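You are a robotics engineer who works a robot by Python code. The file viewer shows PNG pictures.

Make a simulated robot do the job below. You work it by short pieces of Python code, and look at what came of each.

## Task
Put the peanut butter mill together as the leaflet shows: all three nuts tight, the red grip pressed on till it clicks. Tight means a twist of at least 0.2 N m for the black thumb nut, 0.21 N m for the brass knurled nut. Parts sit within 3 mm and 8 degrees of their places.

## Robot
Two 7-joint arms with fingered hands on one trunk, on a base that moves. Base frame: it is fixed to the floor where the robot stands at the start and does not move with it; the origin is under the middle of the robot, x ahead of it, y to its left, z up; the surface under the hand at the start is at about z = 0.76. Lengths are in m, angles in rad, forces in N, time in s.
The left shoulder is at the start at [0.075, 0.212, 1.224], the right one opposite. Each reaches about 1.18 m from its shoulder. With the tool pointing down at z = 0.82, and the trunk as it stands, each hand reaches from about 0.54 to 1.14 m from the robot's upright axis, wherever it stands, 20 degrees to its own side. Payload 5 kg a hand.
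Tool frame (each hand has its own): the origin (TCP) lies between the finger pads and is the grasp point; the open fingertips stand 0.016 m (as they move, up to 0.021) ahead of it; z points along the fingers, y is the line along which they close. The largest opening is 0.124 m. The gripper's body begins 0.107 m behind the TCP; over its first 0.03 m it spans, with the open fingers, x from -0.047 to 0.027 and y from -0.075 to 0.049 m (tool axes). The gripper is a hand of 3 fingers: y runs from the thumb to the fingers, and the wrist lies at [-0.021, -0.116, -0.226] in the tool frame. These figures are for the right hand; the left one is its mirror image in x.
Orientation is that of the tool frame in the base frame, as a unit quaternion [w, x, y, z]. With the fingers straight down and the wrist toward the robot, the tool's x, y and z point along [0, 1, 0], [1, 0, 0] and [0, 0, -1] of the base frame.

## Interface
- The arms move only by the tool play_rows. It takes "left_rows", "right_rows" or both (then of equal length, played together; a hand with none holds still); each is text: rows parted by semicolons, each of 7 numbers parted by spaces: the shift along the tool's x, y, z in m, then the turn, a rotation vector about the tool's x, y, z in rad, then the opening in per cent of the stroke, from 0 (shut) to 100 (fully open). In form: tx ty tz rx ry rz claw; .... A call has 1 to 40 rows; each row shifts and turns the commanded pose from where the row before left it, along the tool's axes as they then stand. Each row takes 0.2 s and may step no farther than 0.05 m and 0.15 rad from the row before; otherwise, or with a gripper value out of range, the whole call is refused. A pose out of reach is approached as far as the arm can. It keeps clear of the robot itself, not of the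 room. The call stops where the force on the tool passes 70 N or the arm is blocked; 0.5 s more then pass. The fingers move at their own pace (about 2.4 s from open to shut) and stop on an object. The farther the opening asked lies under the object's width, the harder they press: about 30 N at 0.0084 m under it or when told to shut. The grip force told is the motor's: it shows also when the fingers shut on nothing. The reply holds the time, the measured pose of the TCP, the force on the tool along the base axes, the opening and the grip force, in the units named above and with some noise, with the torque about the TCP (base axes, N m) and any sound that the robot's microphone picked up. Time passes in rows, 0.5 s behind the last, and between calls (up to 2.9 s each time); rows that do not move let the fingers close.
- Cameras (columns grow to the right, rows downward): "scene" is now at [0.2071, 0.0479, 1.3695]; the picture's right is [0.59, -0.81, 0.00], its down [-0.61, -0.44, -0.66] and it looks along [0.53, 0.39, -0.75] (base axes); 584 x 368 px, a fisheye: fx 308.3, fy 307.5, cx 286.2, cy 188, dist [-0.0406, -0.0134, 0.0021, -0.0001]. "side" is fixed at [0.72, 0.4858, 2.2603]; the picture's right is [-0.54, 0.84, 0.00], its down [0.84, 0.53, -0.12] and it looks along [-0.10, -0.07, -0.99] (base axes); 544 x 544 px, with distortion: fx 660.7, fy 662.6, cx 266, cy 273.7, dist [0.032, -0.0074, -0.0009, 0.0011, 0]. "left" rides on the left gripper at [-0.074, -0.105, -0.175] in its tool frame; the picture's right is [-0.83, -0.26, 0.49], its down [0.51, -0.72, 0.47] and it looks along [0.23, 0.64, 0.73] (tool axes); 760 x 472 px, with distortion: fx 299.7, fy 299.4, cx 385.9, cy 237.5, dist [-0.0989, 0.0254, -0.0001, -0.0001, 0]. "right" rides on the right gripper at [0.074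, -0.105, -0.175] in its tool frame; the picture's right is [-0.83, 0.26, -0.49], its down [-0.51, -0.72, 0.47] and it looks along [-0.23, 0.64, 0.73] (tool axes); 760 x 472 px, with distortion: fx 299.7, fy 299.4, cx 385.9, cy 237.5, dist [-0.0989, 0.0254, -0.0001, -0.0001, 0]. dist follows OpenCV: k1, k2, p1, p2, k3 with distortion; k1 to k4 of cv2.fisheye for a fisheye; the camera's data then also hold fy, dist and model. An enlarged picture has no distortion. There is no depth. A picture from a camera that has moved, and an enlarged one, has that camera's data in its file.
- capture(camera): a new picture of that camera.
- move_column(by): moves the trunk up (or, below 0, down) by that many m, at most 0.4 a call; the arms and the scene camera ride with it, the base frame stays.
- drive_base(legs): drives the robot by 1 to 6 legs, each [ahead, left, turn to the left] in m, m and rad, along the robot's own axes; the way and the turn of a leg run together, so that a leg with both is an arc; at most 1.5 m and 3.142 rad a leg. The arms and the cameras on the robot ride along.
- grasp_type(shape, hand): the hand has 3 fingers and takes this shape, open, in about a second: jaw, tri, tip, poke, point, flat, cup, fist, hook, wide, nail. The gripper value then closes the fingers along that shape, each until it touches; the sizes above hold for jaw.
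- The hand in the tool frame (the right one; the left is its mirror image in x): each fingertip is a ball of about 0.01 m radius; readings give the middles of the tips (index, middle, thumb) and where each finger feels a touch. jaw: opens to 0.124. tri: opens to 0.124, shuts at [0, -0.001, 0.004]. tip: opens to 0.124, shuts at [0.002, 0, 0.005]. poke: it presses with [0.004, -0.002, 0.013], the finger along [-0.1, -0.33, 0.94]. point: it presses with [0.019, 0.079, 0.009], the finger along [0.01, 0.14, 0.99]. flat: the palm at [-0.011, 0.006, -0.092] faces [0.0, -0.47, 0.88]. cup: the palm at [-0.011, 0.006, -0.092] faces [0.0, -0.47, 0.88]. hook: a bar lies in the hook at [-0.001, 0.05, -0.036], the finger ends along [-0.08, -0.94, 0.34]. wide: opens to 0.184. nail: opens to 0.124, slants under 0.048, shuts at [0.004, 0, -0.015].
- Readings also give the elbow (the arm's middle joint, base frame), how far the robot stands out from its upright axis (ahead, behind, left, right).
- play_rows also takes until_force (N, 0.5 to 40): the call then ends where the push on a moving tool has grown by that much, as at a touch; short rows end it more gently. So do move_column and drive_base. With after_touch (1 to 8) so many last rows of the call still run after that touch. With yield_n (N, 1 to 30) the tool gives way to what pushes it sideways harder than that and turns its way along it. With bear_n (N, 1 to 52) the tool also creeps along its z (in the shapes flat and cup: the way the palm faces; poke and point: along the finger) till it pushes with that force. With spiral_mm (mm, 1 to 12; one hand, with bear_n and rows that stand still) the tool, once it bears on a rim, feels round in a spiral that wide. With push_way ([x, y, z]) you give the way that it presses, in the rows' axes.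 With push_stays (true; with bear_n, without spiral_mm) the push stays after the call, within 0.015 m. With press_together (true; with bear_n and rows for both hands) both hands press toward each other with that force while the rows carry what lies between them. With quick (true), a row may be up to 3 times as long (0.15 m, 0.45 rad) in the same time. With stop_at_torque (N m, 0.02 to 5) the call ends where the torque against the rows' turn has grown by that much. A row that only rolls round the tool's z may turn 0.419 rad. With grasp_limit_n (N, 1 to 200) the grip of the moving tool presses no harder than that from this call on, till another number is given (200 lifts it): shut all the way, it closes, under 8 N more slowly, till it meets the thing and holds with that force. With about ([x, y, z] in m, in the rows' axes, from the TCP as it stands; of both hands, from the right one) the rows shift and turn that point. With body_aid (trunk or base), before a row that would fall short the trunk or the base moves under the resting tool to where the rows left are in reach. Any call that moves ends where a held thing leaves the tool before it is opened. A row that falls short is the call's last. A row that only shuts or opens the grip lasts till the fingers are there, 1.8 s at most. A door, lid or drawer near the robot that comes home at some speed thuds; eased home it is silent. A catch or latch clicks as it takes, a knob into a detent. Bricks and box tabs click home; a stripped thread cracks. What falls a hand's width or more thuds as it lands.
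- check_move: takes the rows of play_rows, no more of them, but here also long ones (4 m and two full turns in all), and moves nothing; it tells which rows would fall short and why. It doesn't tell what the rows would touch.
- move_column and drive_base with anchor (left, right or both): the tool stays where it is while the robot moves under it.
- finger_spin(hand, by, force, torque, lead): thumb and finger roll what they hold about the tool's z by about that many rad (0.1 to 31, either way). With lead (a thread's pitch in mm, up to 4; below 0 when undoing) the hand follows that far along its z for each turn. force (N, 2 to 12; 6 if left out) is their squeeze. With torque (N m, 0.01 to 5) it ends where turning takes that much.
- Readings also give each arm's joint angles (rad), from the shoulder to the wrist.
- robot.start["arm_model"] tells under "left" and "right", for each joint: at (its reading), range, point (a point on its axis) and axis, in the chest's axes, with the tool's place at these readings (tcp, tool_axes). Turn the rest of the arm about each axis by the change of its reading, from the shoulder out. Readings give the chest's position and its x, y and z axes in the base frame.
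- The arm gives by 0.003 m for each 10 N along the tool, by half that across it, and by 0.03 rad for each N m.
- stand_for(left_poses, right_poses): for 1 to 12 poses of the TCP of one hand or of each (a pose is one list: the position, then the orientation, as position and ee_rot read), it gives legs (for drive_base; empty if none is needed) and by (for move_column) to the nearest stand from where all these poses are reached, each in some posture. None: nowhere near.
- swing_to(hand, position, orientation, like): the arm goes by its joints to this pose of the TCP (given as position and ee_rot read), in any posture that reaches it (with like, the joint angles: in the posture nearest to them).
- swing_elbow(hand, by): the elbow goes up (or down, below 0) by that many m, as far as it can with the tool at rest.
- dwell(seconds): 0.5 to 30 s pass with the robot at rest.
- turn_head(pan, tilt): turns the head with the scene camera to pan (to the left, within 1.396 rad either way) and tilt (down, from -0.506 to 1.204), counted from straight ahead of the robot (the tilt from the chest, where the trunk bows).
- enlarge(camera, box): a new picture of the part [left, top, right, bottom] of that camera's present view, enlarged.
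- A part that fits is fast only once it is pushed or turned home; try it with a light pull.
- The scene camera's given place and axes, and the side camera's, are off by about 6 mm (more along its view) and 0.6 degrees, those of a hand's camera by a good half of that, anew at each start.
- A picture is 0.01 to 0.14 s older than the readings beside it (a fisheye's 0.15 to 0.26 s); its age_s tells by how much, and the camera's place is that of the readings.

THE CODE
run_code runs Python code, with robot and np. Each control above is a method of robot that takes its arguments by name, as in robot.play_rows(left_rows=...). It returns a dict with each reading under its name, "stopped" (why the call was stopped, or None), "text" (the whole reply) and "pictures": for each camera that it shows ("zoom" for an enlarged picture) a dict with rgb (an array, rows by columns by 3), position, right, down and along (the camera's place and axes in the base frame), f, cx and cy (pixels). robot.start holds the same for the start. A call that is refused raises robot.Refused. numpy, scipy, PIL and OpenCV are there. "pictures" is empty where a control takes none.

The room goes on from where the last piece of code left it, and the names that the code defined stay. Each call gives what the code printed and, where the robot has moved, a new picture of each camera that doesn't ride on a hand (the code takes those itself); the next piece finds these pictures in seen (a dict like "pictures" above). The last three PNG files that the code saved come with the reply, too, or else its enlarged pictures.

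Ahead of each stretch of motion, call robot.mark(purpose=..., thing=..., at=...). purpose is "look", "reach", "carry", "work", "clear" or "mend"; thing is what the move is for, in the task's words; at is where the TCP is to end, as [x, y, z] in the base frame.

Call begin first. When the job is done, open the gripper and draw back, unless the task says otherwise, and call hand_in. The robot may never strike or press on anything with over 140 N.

Request:
begin()

```text
The code runs in /workdir/runs/start0.
t: 0.0
left_position: [0.5374, 0.5995, 1.0957]
left_ee_rot: [-0.001, 0.707, 0.707, 0.0]
left_contact_force: [0.3, 0.4, -0.1]
left_ft_torque: [-0.03, 0.01, 0.02]
left_finger_gap: 0.1235
left_grasp_force: 0.1
left_shape: jaw
left_fingertips: [[-0.0086, 0.0708, 0.0046], [0.0166, 0.0709, 0.0051], [-0.0003, -0.0718, 0.0019]]
left_joint angles: [0.442, 1.101, 0.702, 2.037, 1.23, -1.682, 0.141]
left_elbow: [0.0937, 0.65, 1.026]
right_position: [0.5998, 0.0437, 0.9771]
right_ee_rot: [0.0, 0.707, 0.707, 0.0]
right_contact_force: [0.7, 0.2, -0.2]
right_ft_torque: [0.0, -0.01, 0.04]
right_finger_gap: 0.1235
right_grasp_force: 0.0
right_shape: jaw
right_fingertips: [[0.0091, 0.0714, 0.0051], [-0.0162, 0.0721, 0.0054], [-0.0001, -0.0728, 0.0023]]
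right_joint angles: [0.834, -0.41, -0.386, 2.225, -0.541, -2.011, 0.033]
right_elbow: [0.2519, -0.0075, 0.8273]
trunk travel left (down, up): [-0.419, 0.144]
robot x, y, heading: [-0.0004, -0.0015, -0.001]
stands out: [0.695, 0.264, 0.73, 0.298]
chest position: [0.0577, 0.0008, 1.2335]
chest axes: [[0.8802, 0.0, -0.4746], [0.0, 1.0, 0.0], [0.4746, 0.0, 0.8802]]
head pan, tilt: [0.627, 0.853]
at 0 s; pictures: scene, side
```

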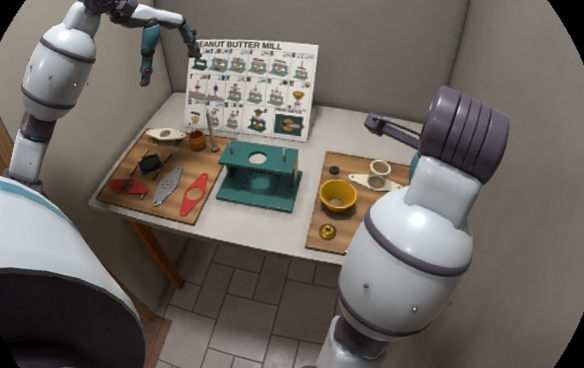

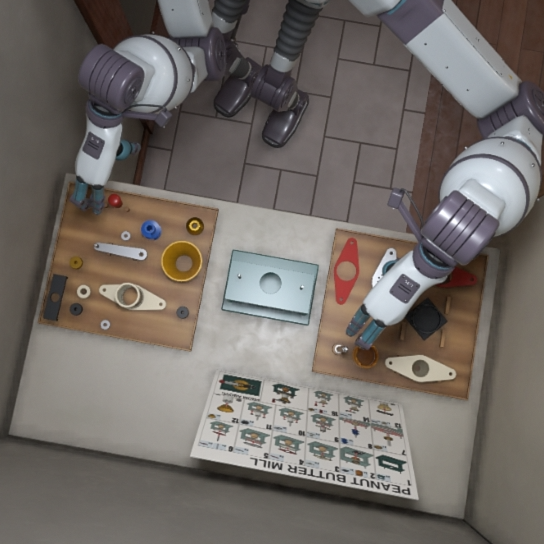

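```python
from PIL import Image
import cv2, os
def save(p,name,scale=1):
    im=Image.fromarray(p['rgb'])
    if scale!=1: im=im.resize((int(im.width*scale),int(im.height*scale)),Image.LANCZOS)
    im.save(name)
print(robot.start.keys())
r=robot.enlarge(camera='scene',box=[175,30,330,150])
print(r.keys()); p=r['pictures']['zoom']; print({k:(v if k!='rgb' else v.shape) for k,v in p.items()})
save(p,'a.png')
r=robot.enlarge(camera='side',box=[180,360,430,510])
p=r['pictures']['zoom']; print({k:(v if k!='rgb' else v.shape) for k,v in p.items()})
Image.fromarray(p['rgb'][::-1,::-1]).save('b.png')
```

```text
dict_keys(['stopped', 'text', 't', 'left_position', 'left_ee_rot', 'left_contact_force', 'left_ft_torque', 'left_finger_gap', 'left_grasp_force', 'left_shape', 'left_fingertips', 'left_joint angles', 'left_elbow', 'right_position', 'right_ee_rot', 'right_contact_force', 'right_ft_torque', 'right_finger_gap', 'right_grasp_force', 'right_shape', 'right_fingertips', 'right_joint angles', 'right_elbow', 'trunk travel left (down, up)', 'robot x, y, heading', 'stands out', 'chest position', 'chest axes', 'head pan, tilt', 'pictures', 'arm_model'])
dict_keys(['stopped', 'text', '3.22 times; it has an f, cx and cy of its own', 'pictures'])
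{'position': array([0.2071, 0.0479, 1.3695]), 'right': array([ 0.5859, -0.8104,  0.    ]), 'down': array([-0.6107, -0.4415, -0.6574]), 'along': array([ 0.5327,  0.3852, -0.7536]), 'f': 994.0, 'cx': 424.8, 'cy': 656.4, 'age_s': 0.25, 'rgb': (584, 584, 3)}
{'position': array([0.72  , 0.4858, 2.2603]), 'right': array([-0.5389,  0.8424,  0.    ]), 'down': array([ 0.8363,  0.5349, -0.1206]), 'along': array([-0.1016, -0.065 , -0.9927]), 'f': 1440.9, 'cx': 187.4, 'cy': -62.1, 'age_s': 0.108, 'rgb': (544, 544, 3)}
at 0 s; pictures: a.png, b.png
```

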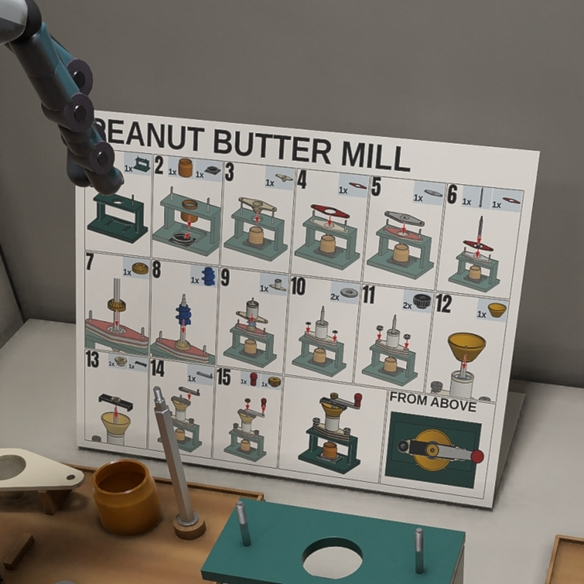

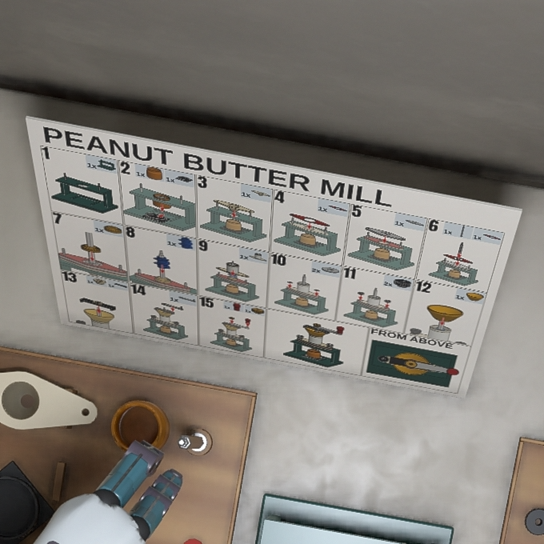

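```python
def zoom(cam,box,name=None,scale=1,flip=False):
    r=robot.enlarge(camera=cam,box=[int(b) for b in box]); p=r['pictures']['zoom']
    if name:
        a=p['rgb'][::-1,::-1] if flip else p['rgb']
        im=Image.fromarray(np.ascontiguousarray(a))
        if scale!=1: im=im.resize((int(im.width*scale),int(im.height*scale)),Image.LANCZOS)
        im.save(name)
    return p
z1=zoom('scene',[185,45,255,115],'a.png',2)
z2=zoom('scene',[245,45,320,120],'b.png',2)
z3=zoom('scene',[185,85,255,150],'c.png',2)
print(z1['f'],z2['f'],z1['rgb'].shape)
```

```text
2020.3 2042.4 (584, 584, 3)
at 0 s; pictures: a.png, b.png, c.png
```

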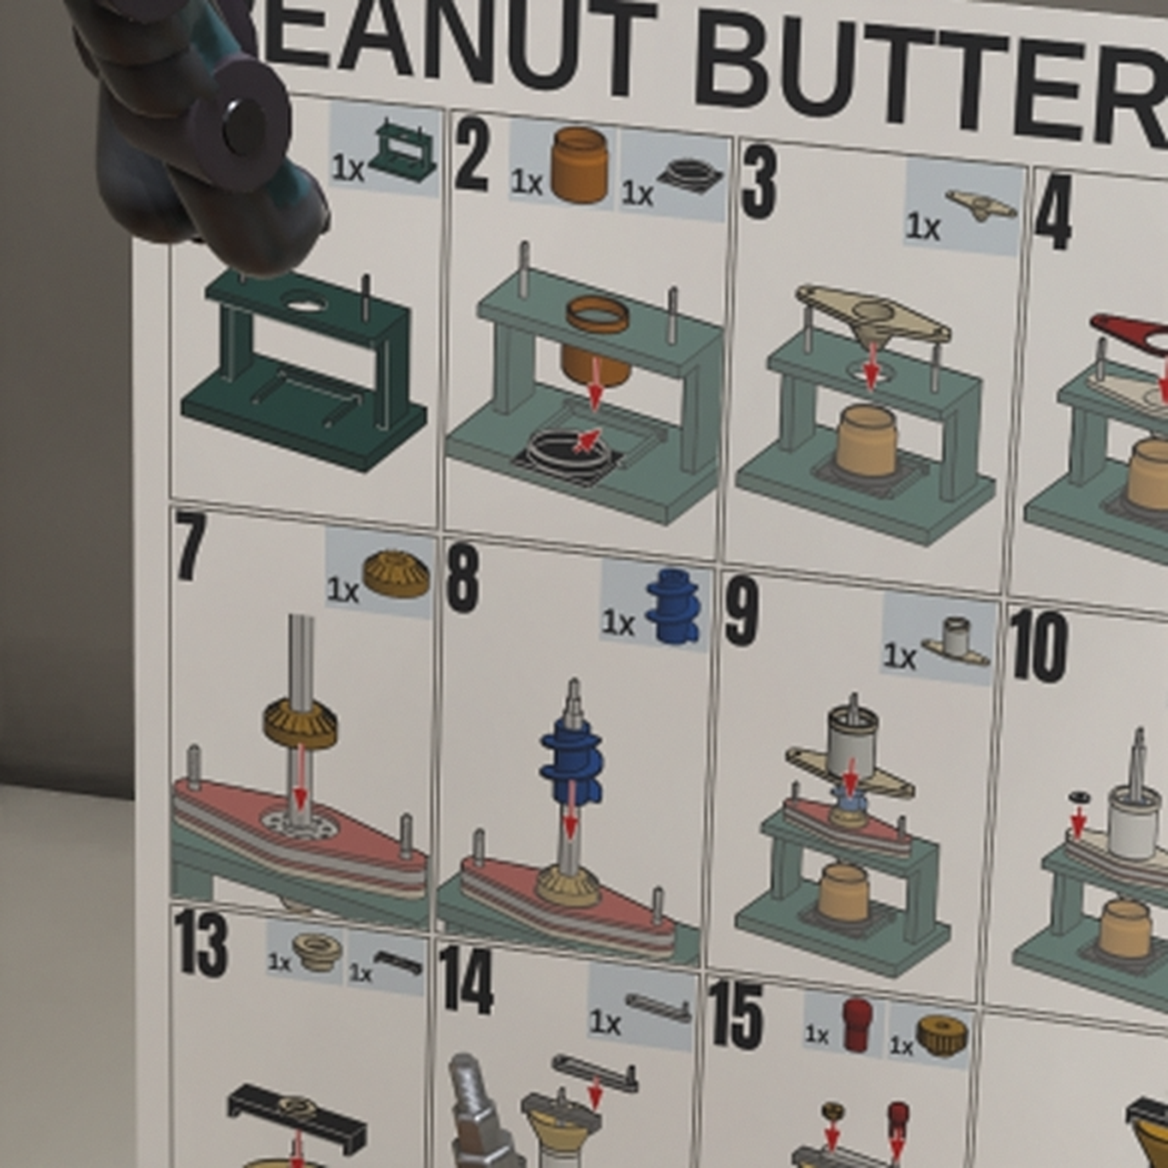

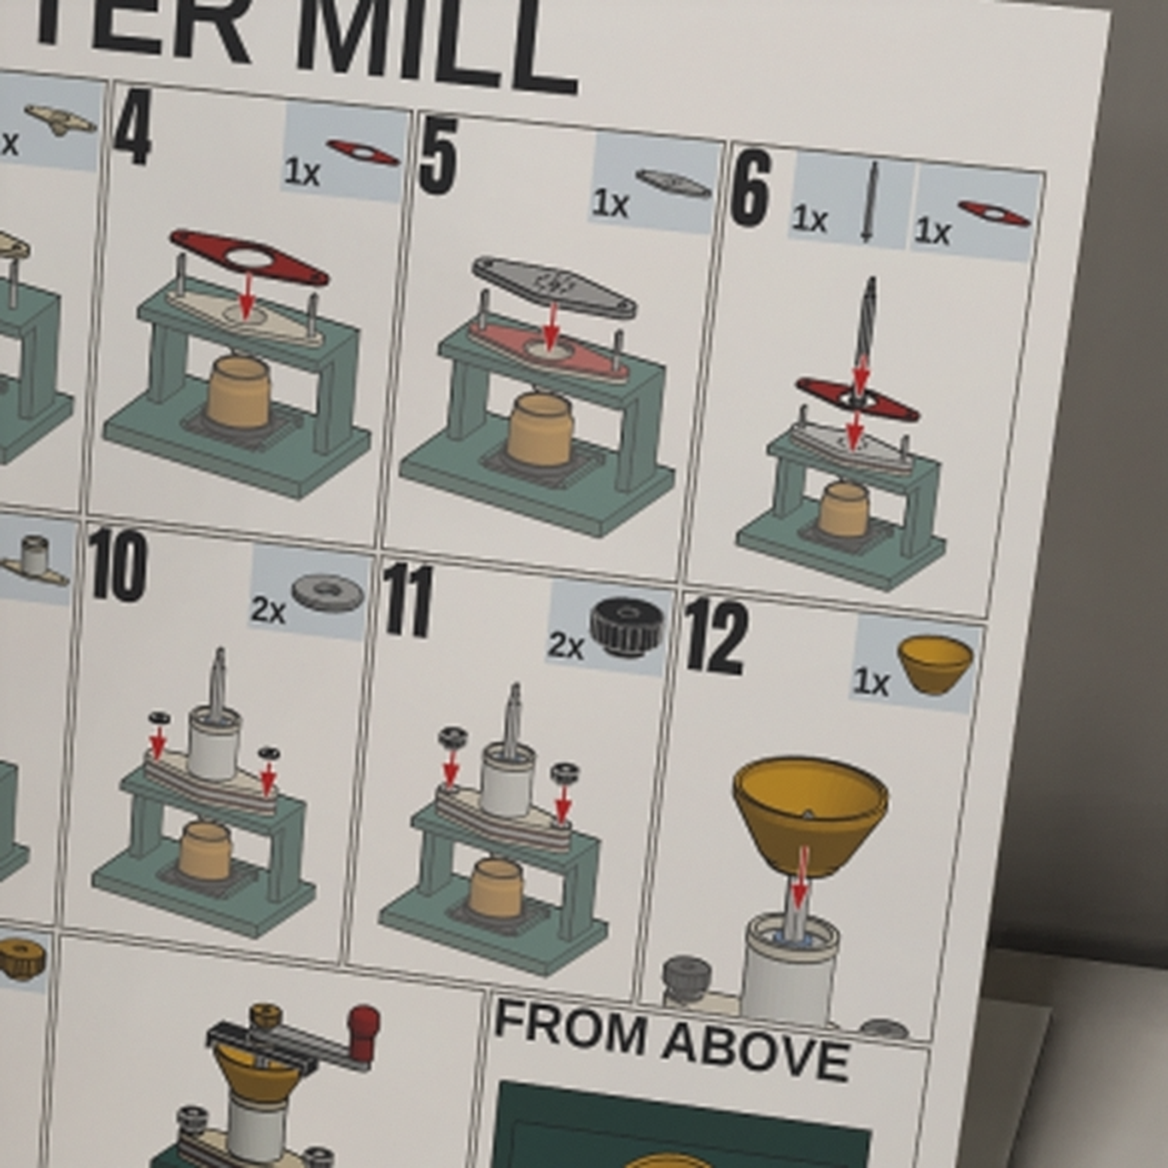

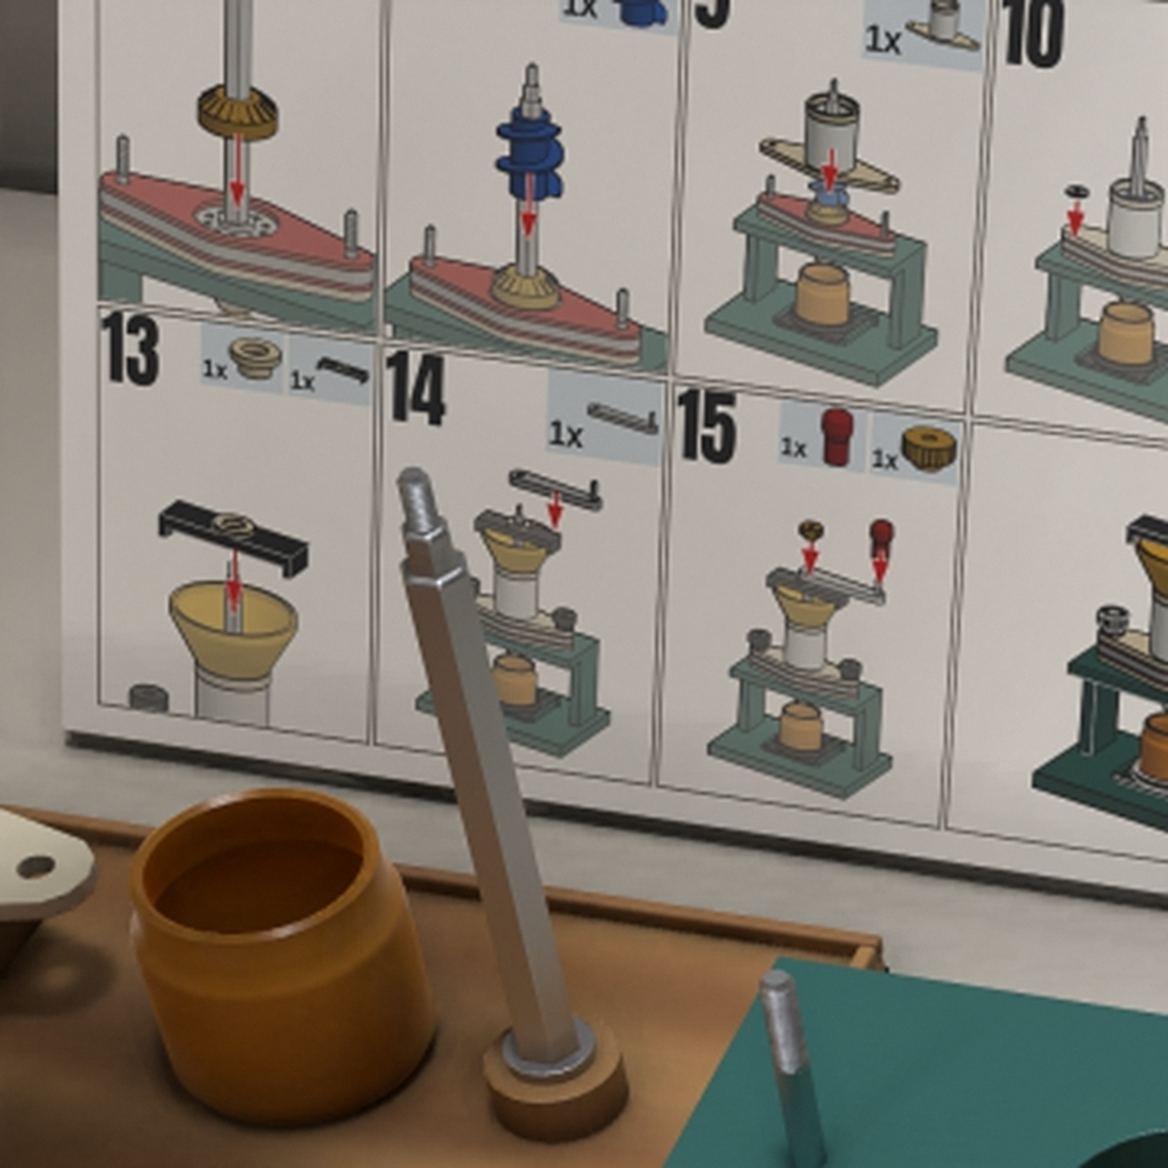

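```python
z4=zoom('scene',[245,85,320,150],'a.png',2)
z5=zoom('scene',[95,110,225,230],'b.png',2)
z6=zoom('scene',[300,145,420,260],'c.png',2)
```

```text
at 0 s; pictures: a.png, b.png, c.png
```

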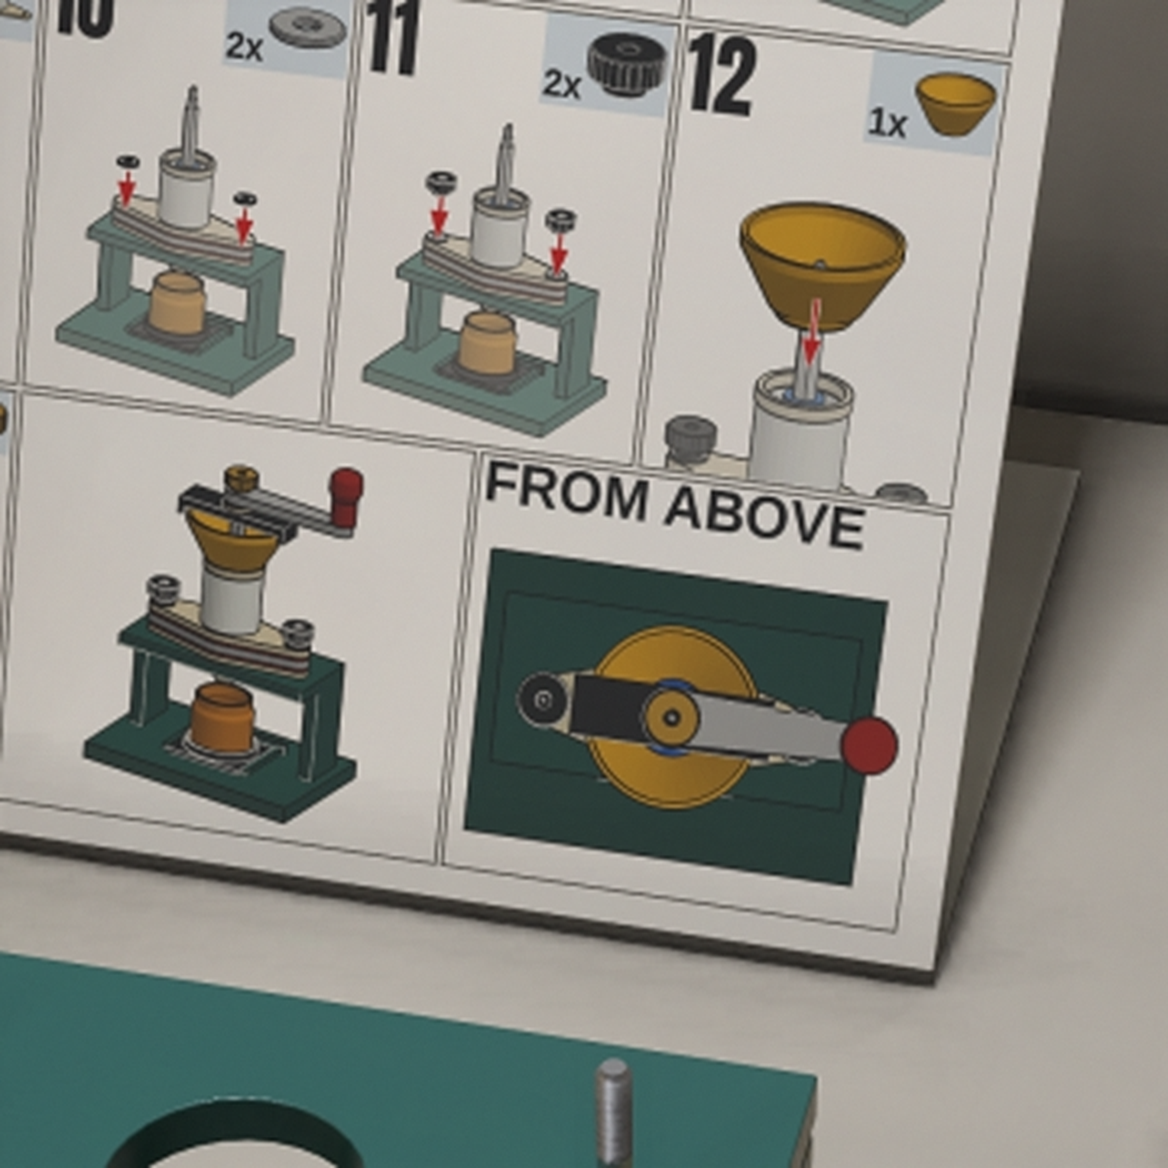

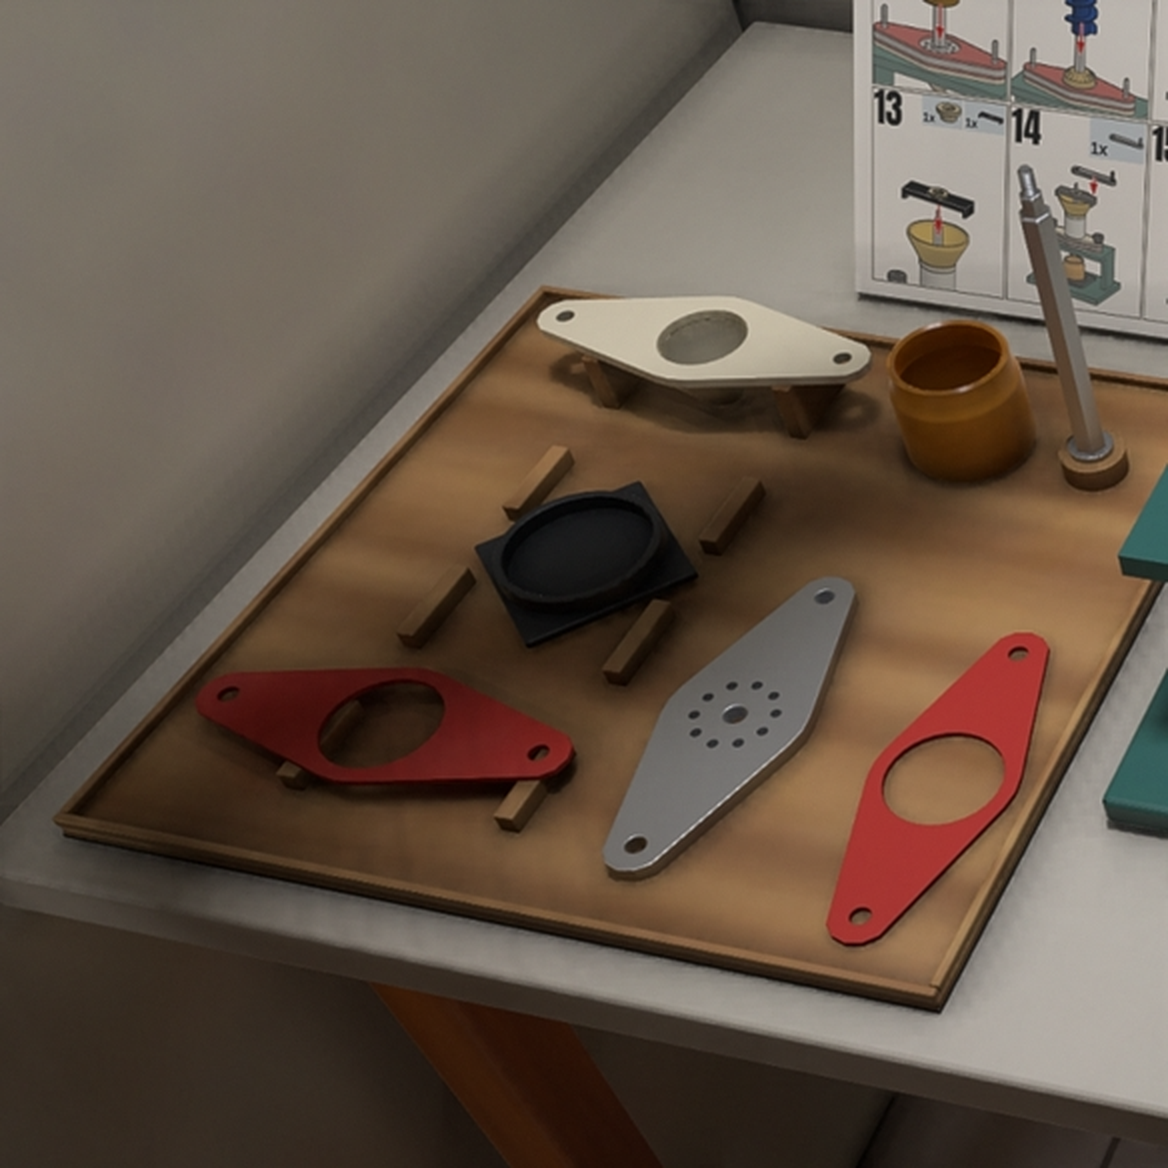

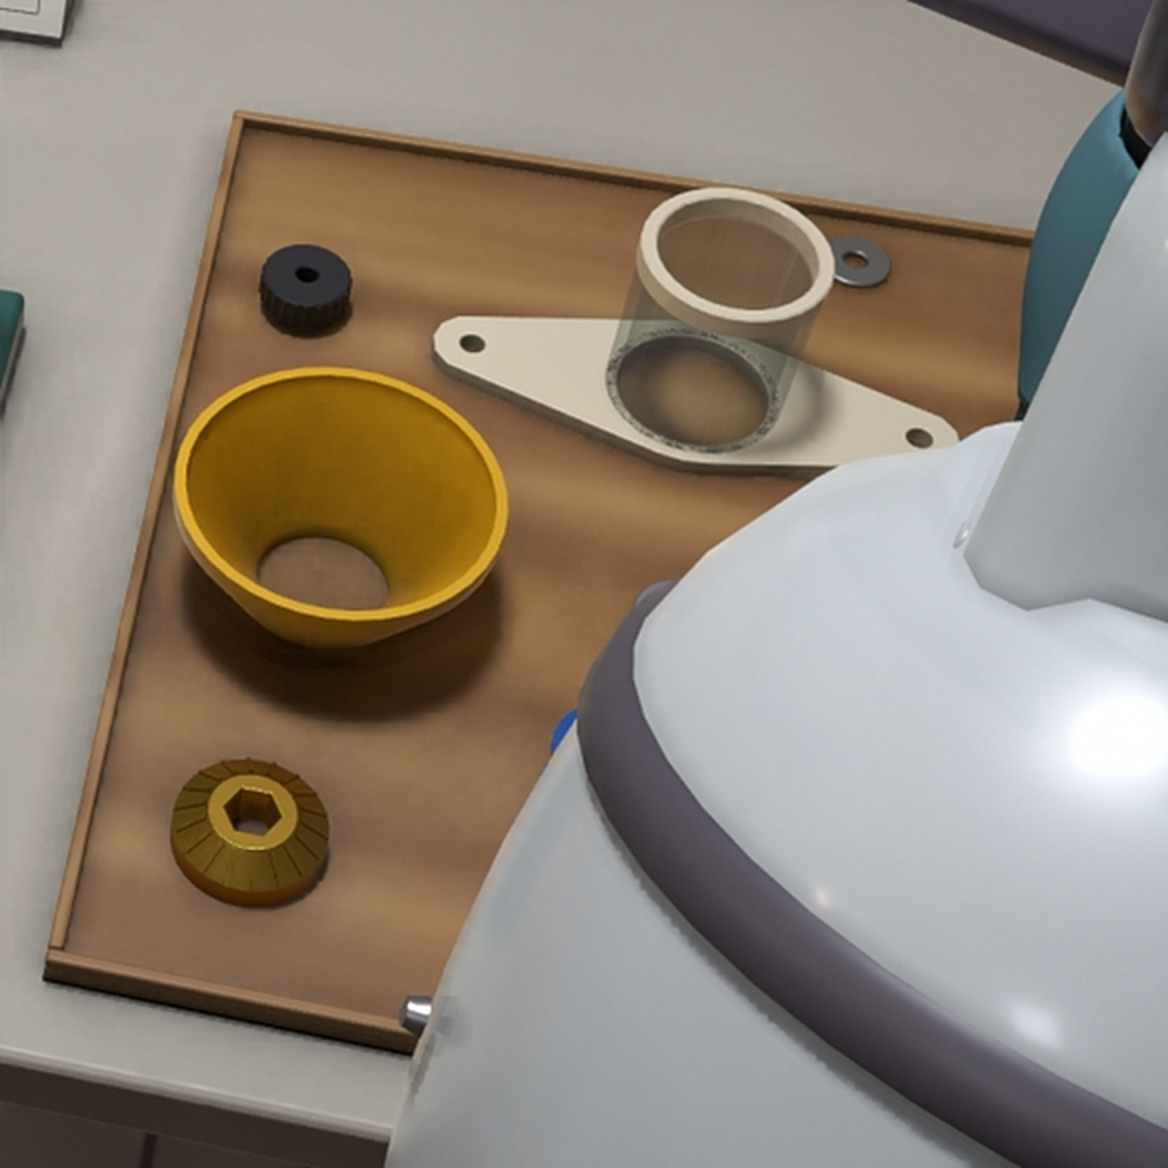

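```python
s1=zoom('side',[30,170,230,370],'a.png',2,True)
s2=zoom('side',[305,215,505,415],'b.png',2,True)
s3=zoom('side',[215,230,325,340],'c.png',2,True)
```

```text
at 0 s; pictures: a.png, b.png, c.png
```

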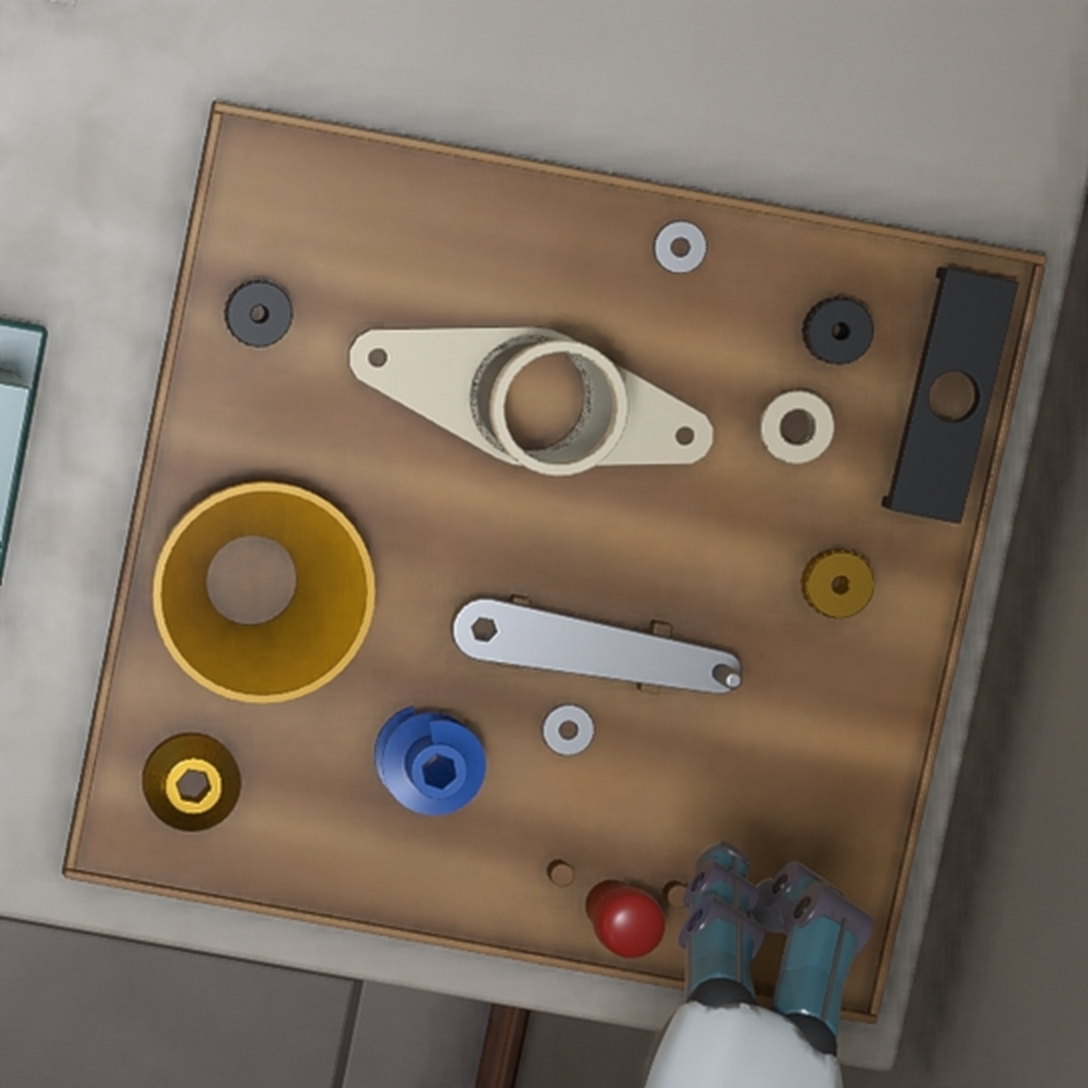

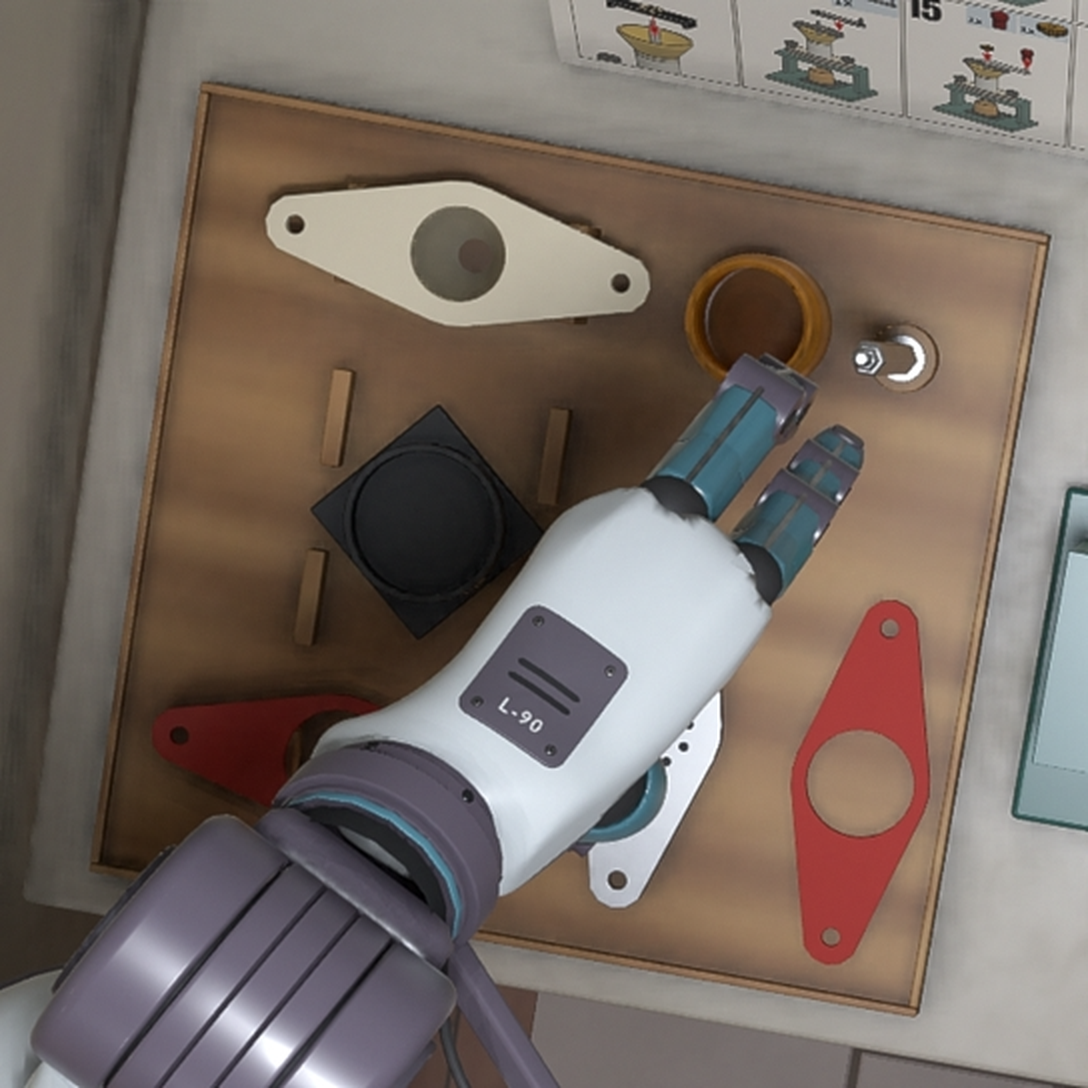

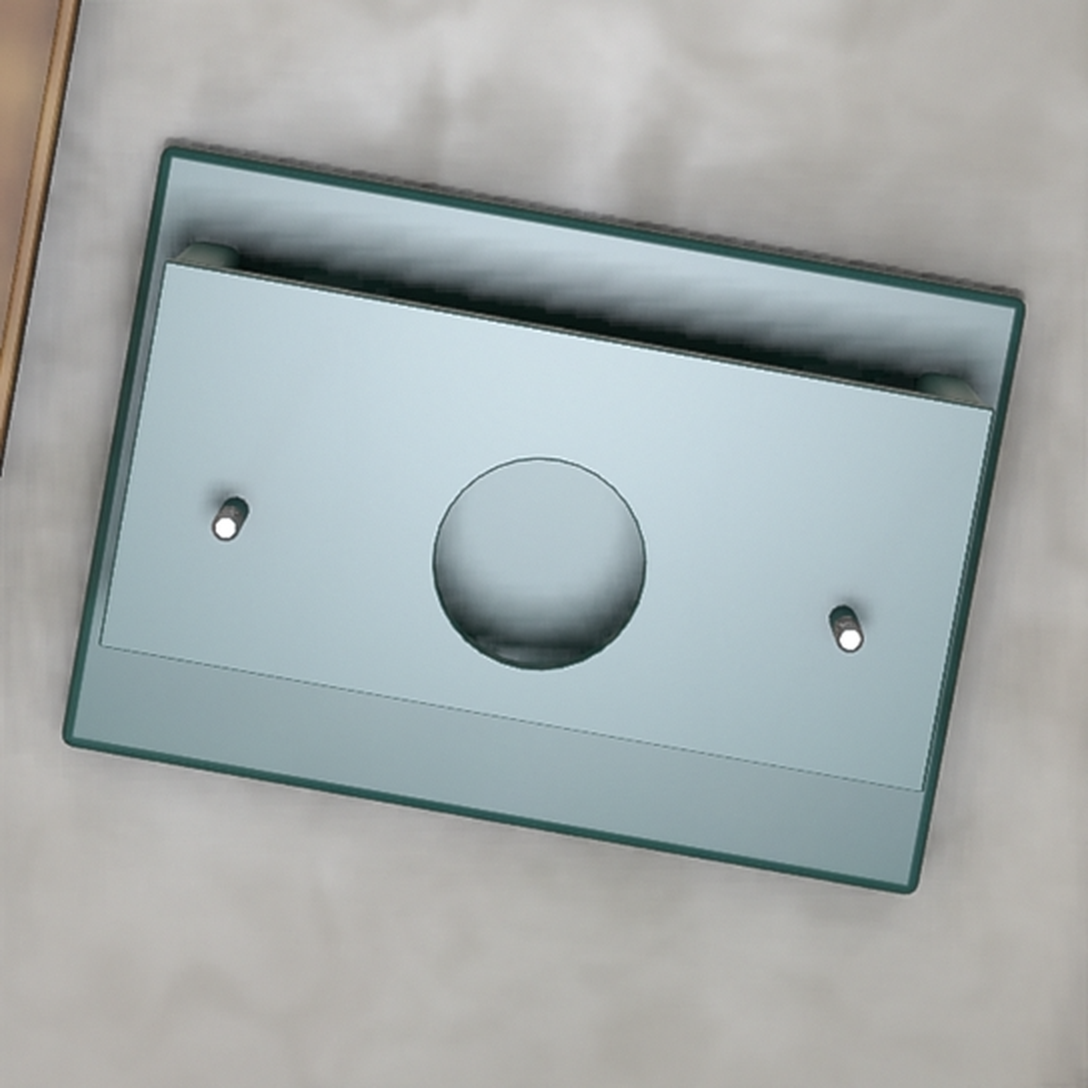

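```python
z7=zoom('scene',[210,125,310,220],'a.png',2)
L0=robot.capture(camera='left')['pictures']['left']; save(L0,'b.png',1.5)
R0=robot.capture(camera='right')['pictures']['right']; save(R0,'c.png',1.5)
print({k:v for k,v in L0.items() if k!='rgb'})
import pprint; pprint.pprint(robot.start['arm_model'])
import time
```

```text
{'position': array([0.4326, 0.5241, 1.2711]), 'right': array([-0.261 , -0.8312, -0.491 ]), 'down': array([-0.7224,  0.5056, -0.4718]), 'along': array([ 0.6404,  0.2316, -0.7323]), 'f': 299.7, 'cx': 385.9, 'cy': 237.5, 'fy': 299.4, 'dist': array([-0.0989,  0.0254, -0.0001, -0.0001,  0.    ]), 'model': 'radial', 'age_s': 0.1}
{'left': {'at': [0.44244,
                 1.10043,
                 0.70215,
                 2.03715,
                 1.22993,
                 -1.68302,
                 0.14067],
          'axis': [[0.0, -1.0, 0.0],
                   [0.9037, 0.0, 0.4281],
                   [-0.194, -0.8914, 0.4095],
                   [0.8751, -0.346, -0.3385],
                   [-0.3088, 0.1394, -0.9408],
                   [-0.0586, -0.9901, -0.1274],
                   [-0.9087, 0.0001, 0.4174]],
          'point': [[0.02, 0.1279, 0.0],
                    [0.02, 0.2117, 0.0],
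                    [0.0478, 0.3397, -0.0588],
                    [0.1287, 0.6487, -0.1655],
                    [0.1858, 0.6623, -0.032],
                    [0.2785, 0.6205, 0.2505],
                    [0.3285, 0.6205, 0.2276]],
          'range': [[-1.15192, 2.96706],
                    [-0.40143, 2.56563],
                    [-2.56563, 2.56563],
                    [0.03491, 2.51327],
                    [-2.86234, 2.86234],
                    [-2.00713, 2.00713],
                    [-3.00197, 3.00197]],
          'slides': [False, False, False, False, False, False, False],
          'tcp': [0.4874, 0.5991, 0.107],
          'tool_axes': [[0.0001, 1.0, 0.0],
                        [0.8802, 0.0, 0.4745],
                        [0.4745, -0.0001, -0.8802]]},
 'right': {'at': [0.83497,
                  -0.40998,
                  -0.38554,
                  2.22617,
                  -0.54035,
                  -2.0101,
                  0.03368],
           'axis': [[0.0, -1.0, 0.0],
                    [-0.6713, 0.0, -0.7412],
                    [0.6798, 0.3986, -0.6156],
                    [0.5262, -0.8498, 0.0308],
                    [-0.0092, 0.0305, 0.9995],
                    [0.0138, -0.9994, 0.0306],
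                    [0.9089, -0.0002, -0.417]],
           'point': [[0.02, -0.128, 0.0],
                     [0.02, -0.2117, 0.0],
                     [0.1176, -0.1545, -0.0884],
                     [0.3636, -0.0087, -0.2662],
                     [0.3928, 0.0145, -0.1253],
                     [0.39, 0.0237, 0.1748],
                     [0.44, 0.0237, 0.1519]],
           'range': [[-1.15192, 2.96706],
                     [-0.40143, 2.56563],
                     [-2.56563, 2.56563],
                     [0.03491, 2.51327],
                     [-2.86234, 2.86234],
                     [-2.00713, 2.00713],
                     [-3.00197, 3.00197]],
           'slides': [False, False, False, False, False, False, False],
           'tcp': [0.599, 0.045, 0.0314],
           'tool_axes': [[0.0003, 1.0, 0.0],
                         [0.88, -0.0002, 0.4749],
                         [0.4749, -0.0001, -0.88]]}}
at 0 s; pictures: a.png, b.png, c.png
```

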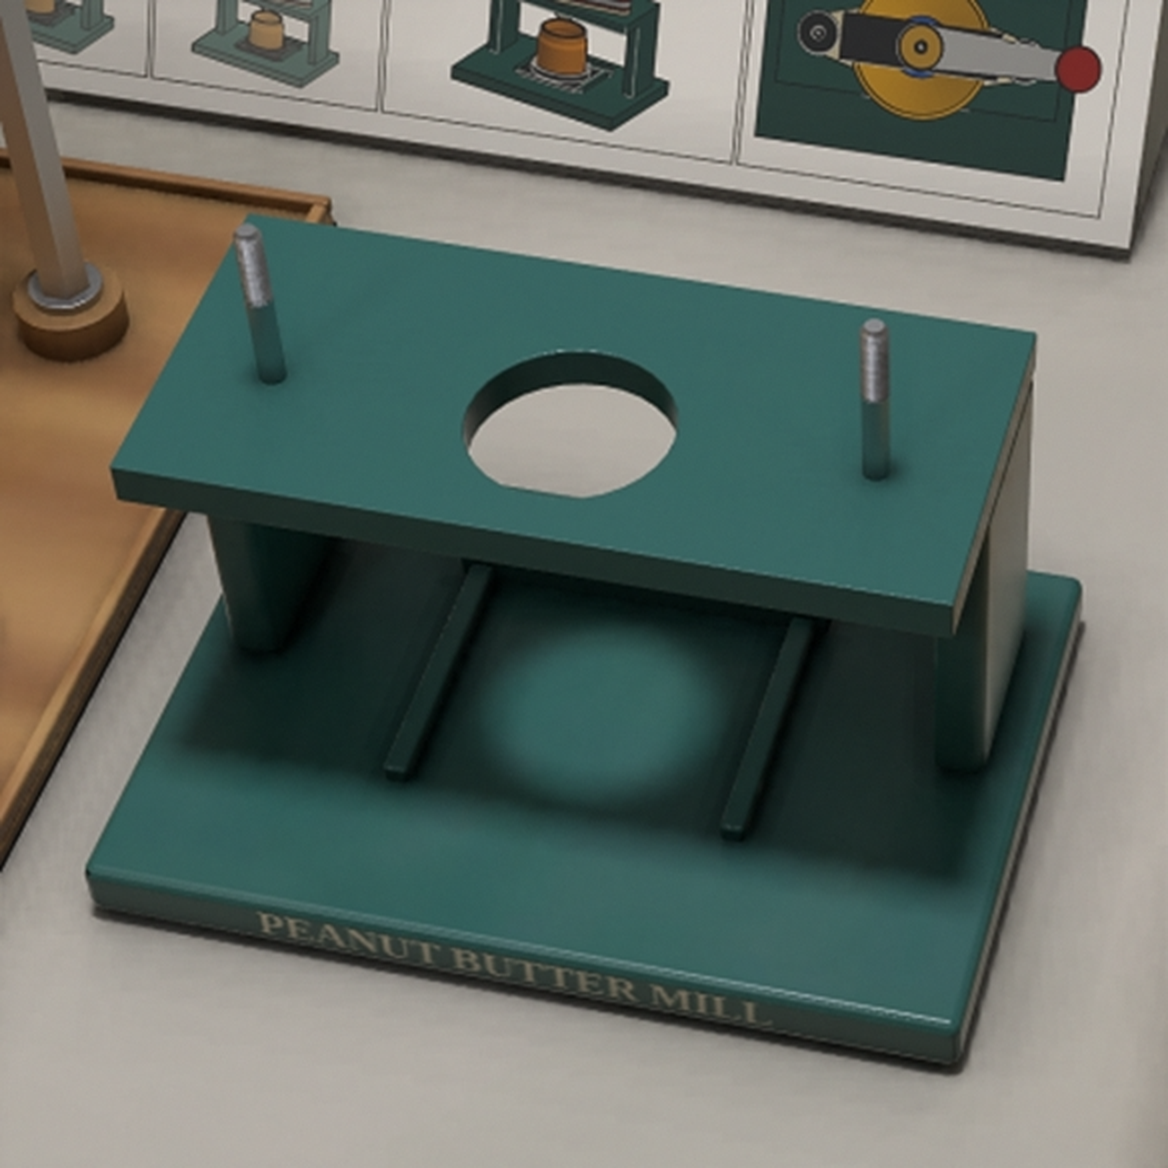

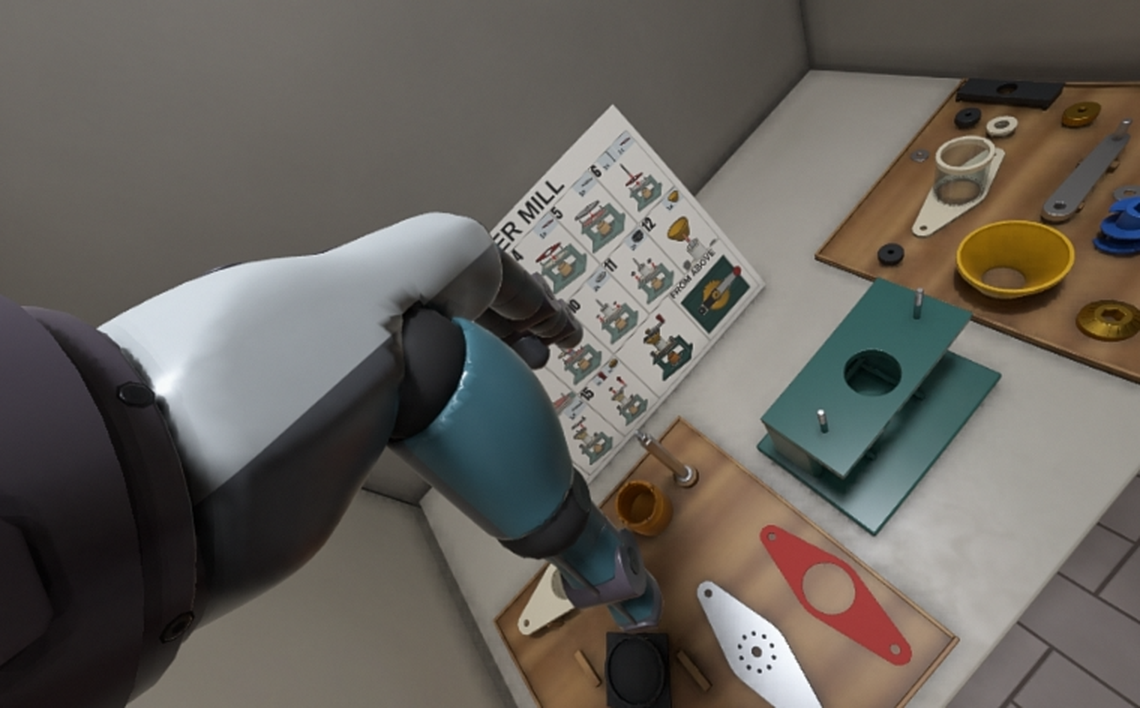

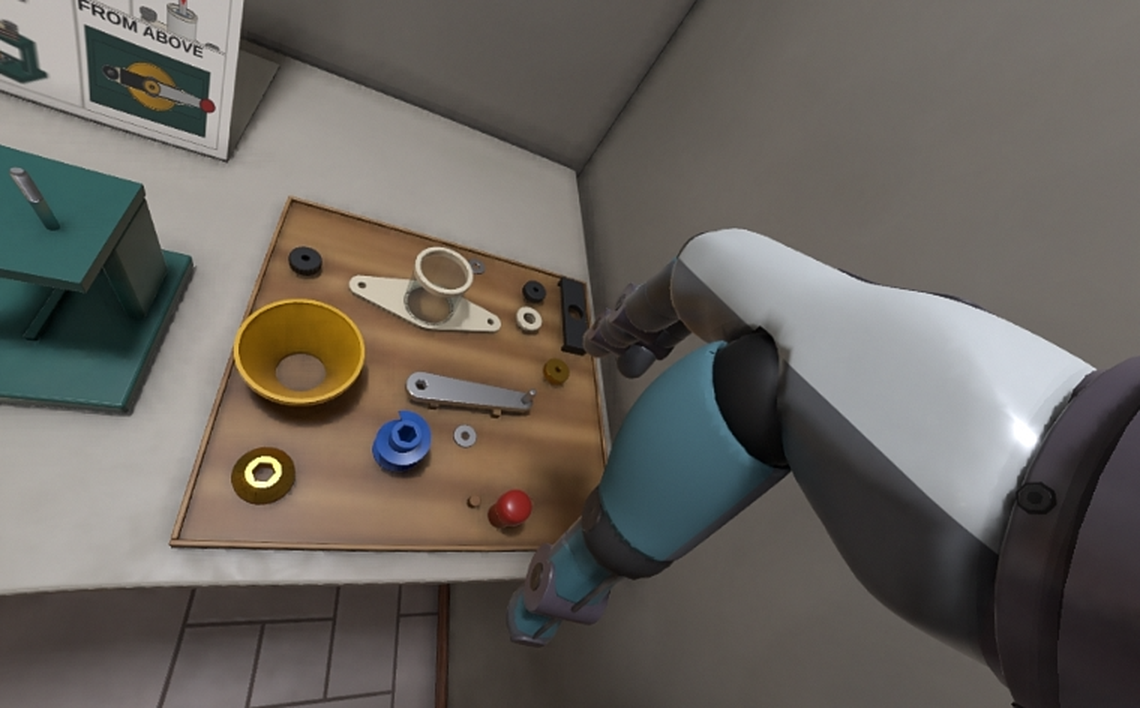

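```python
from scipy.spatial.transform import Rotation as Rot
from scipy.optimize import least_squares
from scipy import ndimage as ndi
from PIL import ImageDraw
np.set_printoptions(precision=4,suppress=True,linewidth=160)
for i in range(4):
    r=robot.capture(camera='left'); p=r['pictures']['left']
    print(p['position'],p['right'],p['along'],list(r.keys()))
print(r['text'])
a=zoom('left',[520,40,760,280],'a.png',1.5)
b=zoom('right',[130,120,410,400],'b.png',1.5)
c=zoom('left',[330,260,650,472],'c.png',1.5)
print(a['rgb'].shape,a['f'],b['f'],c['f'],c['rgb'].shape, os.cpu_count())
```

```text
[0.4326 0.5241 1.2711] [-0.261  -0.8312 -0.491 ] [ 0.6404  0.2316 -0.7323] ['stopped', 'text', 'taken', 'pictures']
[0.4326 0.5241 1.2711] [-0.261  -0.8312 -0.491 ] [ 0.6404  0.2316 -0.7323] ['stopped', 'text', 'taken', 'pictures']
[0.4326 0.5241 1.2711] [-0.261  -0.8312 -0.491 ] [ 0.6404  0.2316 -0.7323] ['stopped', 'text', 'taken', 'pictures']
[0.4326 0.5241 1.2711] [-0.261  -0.8312 -0.491 ] [ 0.6404  0.2316 -0.7323] ['stopped', 'text', 'taken', 'pictures']
taken
(473, 760, 3) 535.6 465.3 598.2 (473, 760, 3) 2
at 0 s; pictures: a.png, b.png, c.png
```

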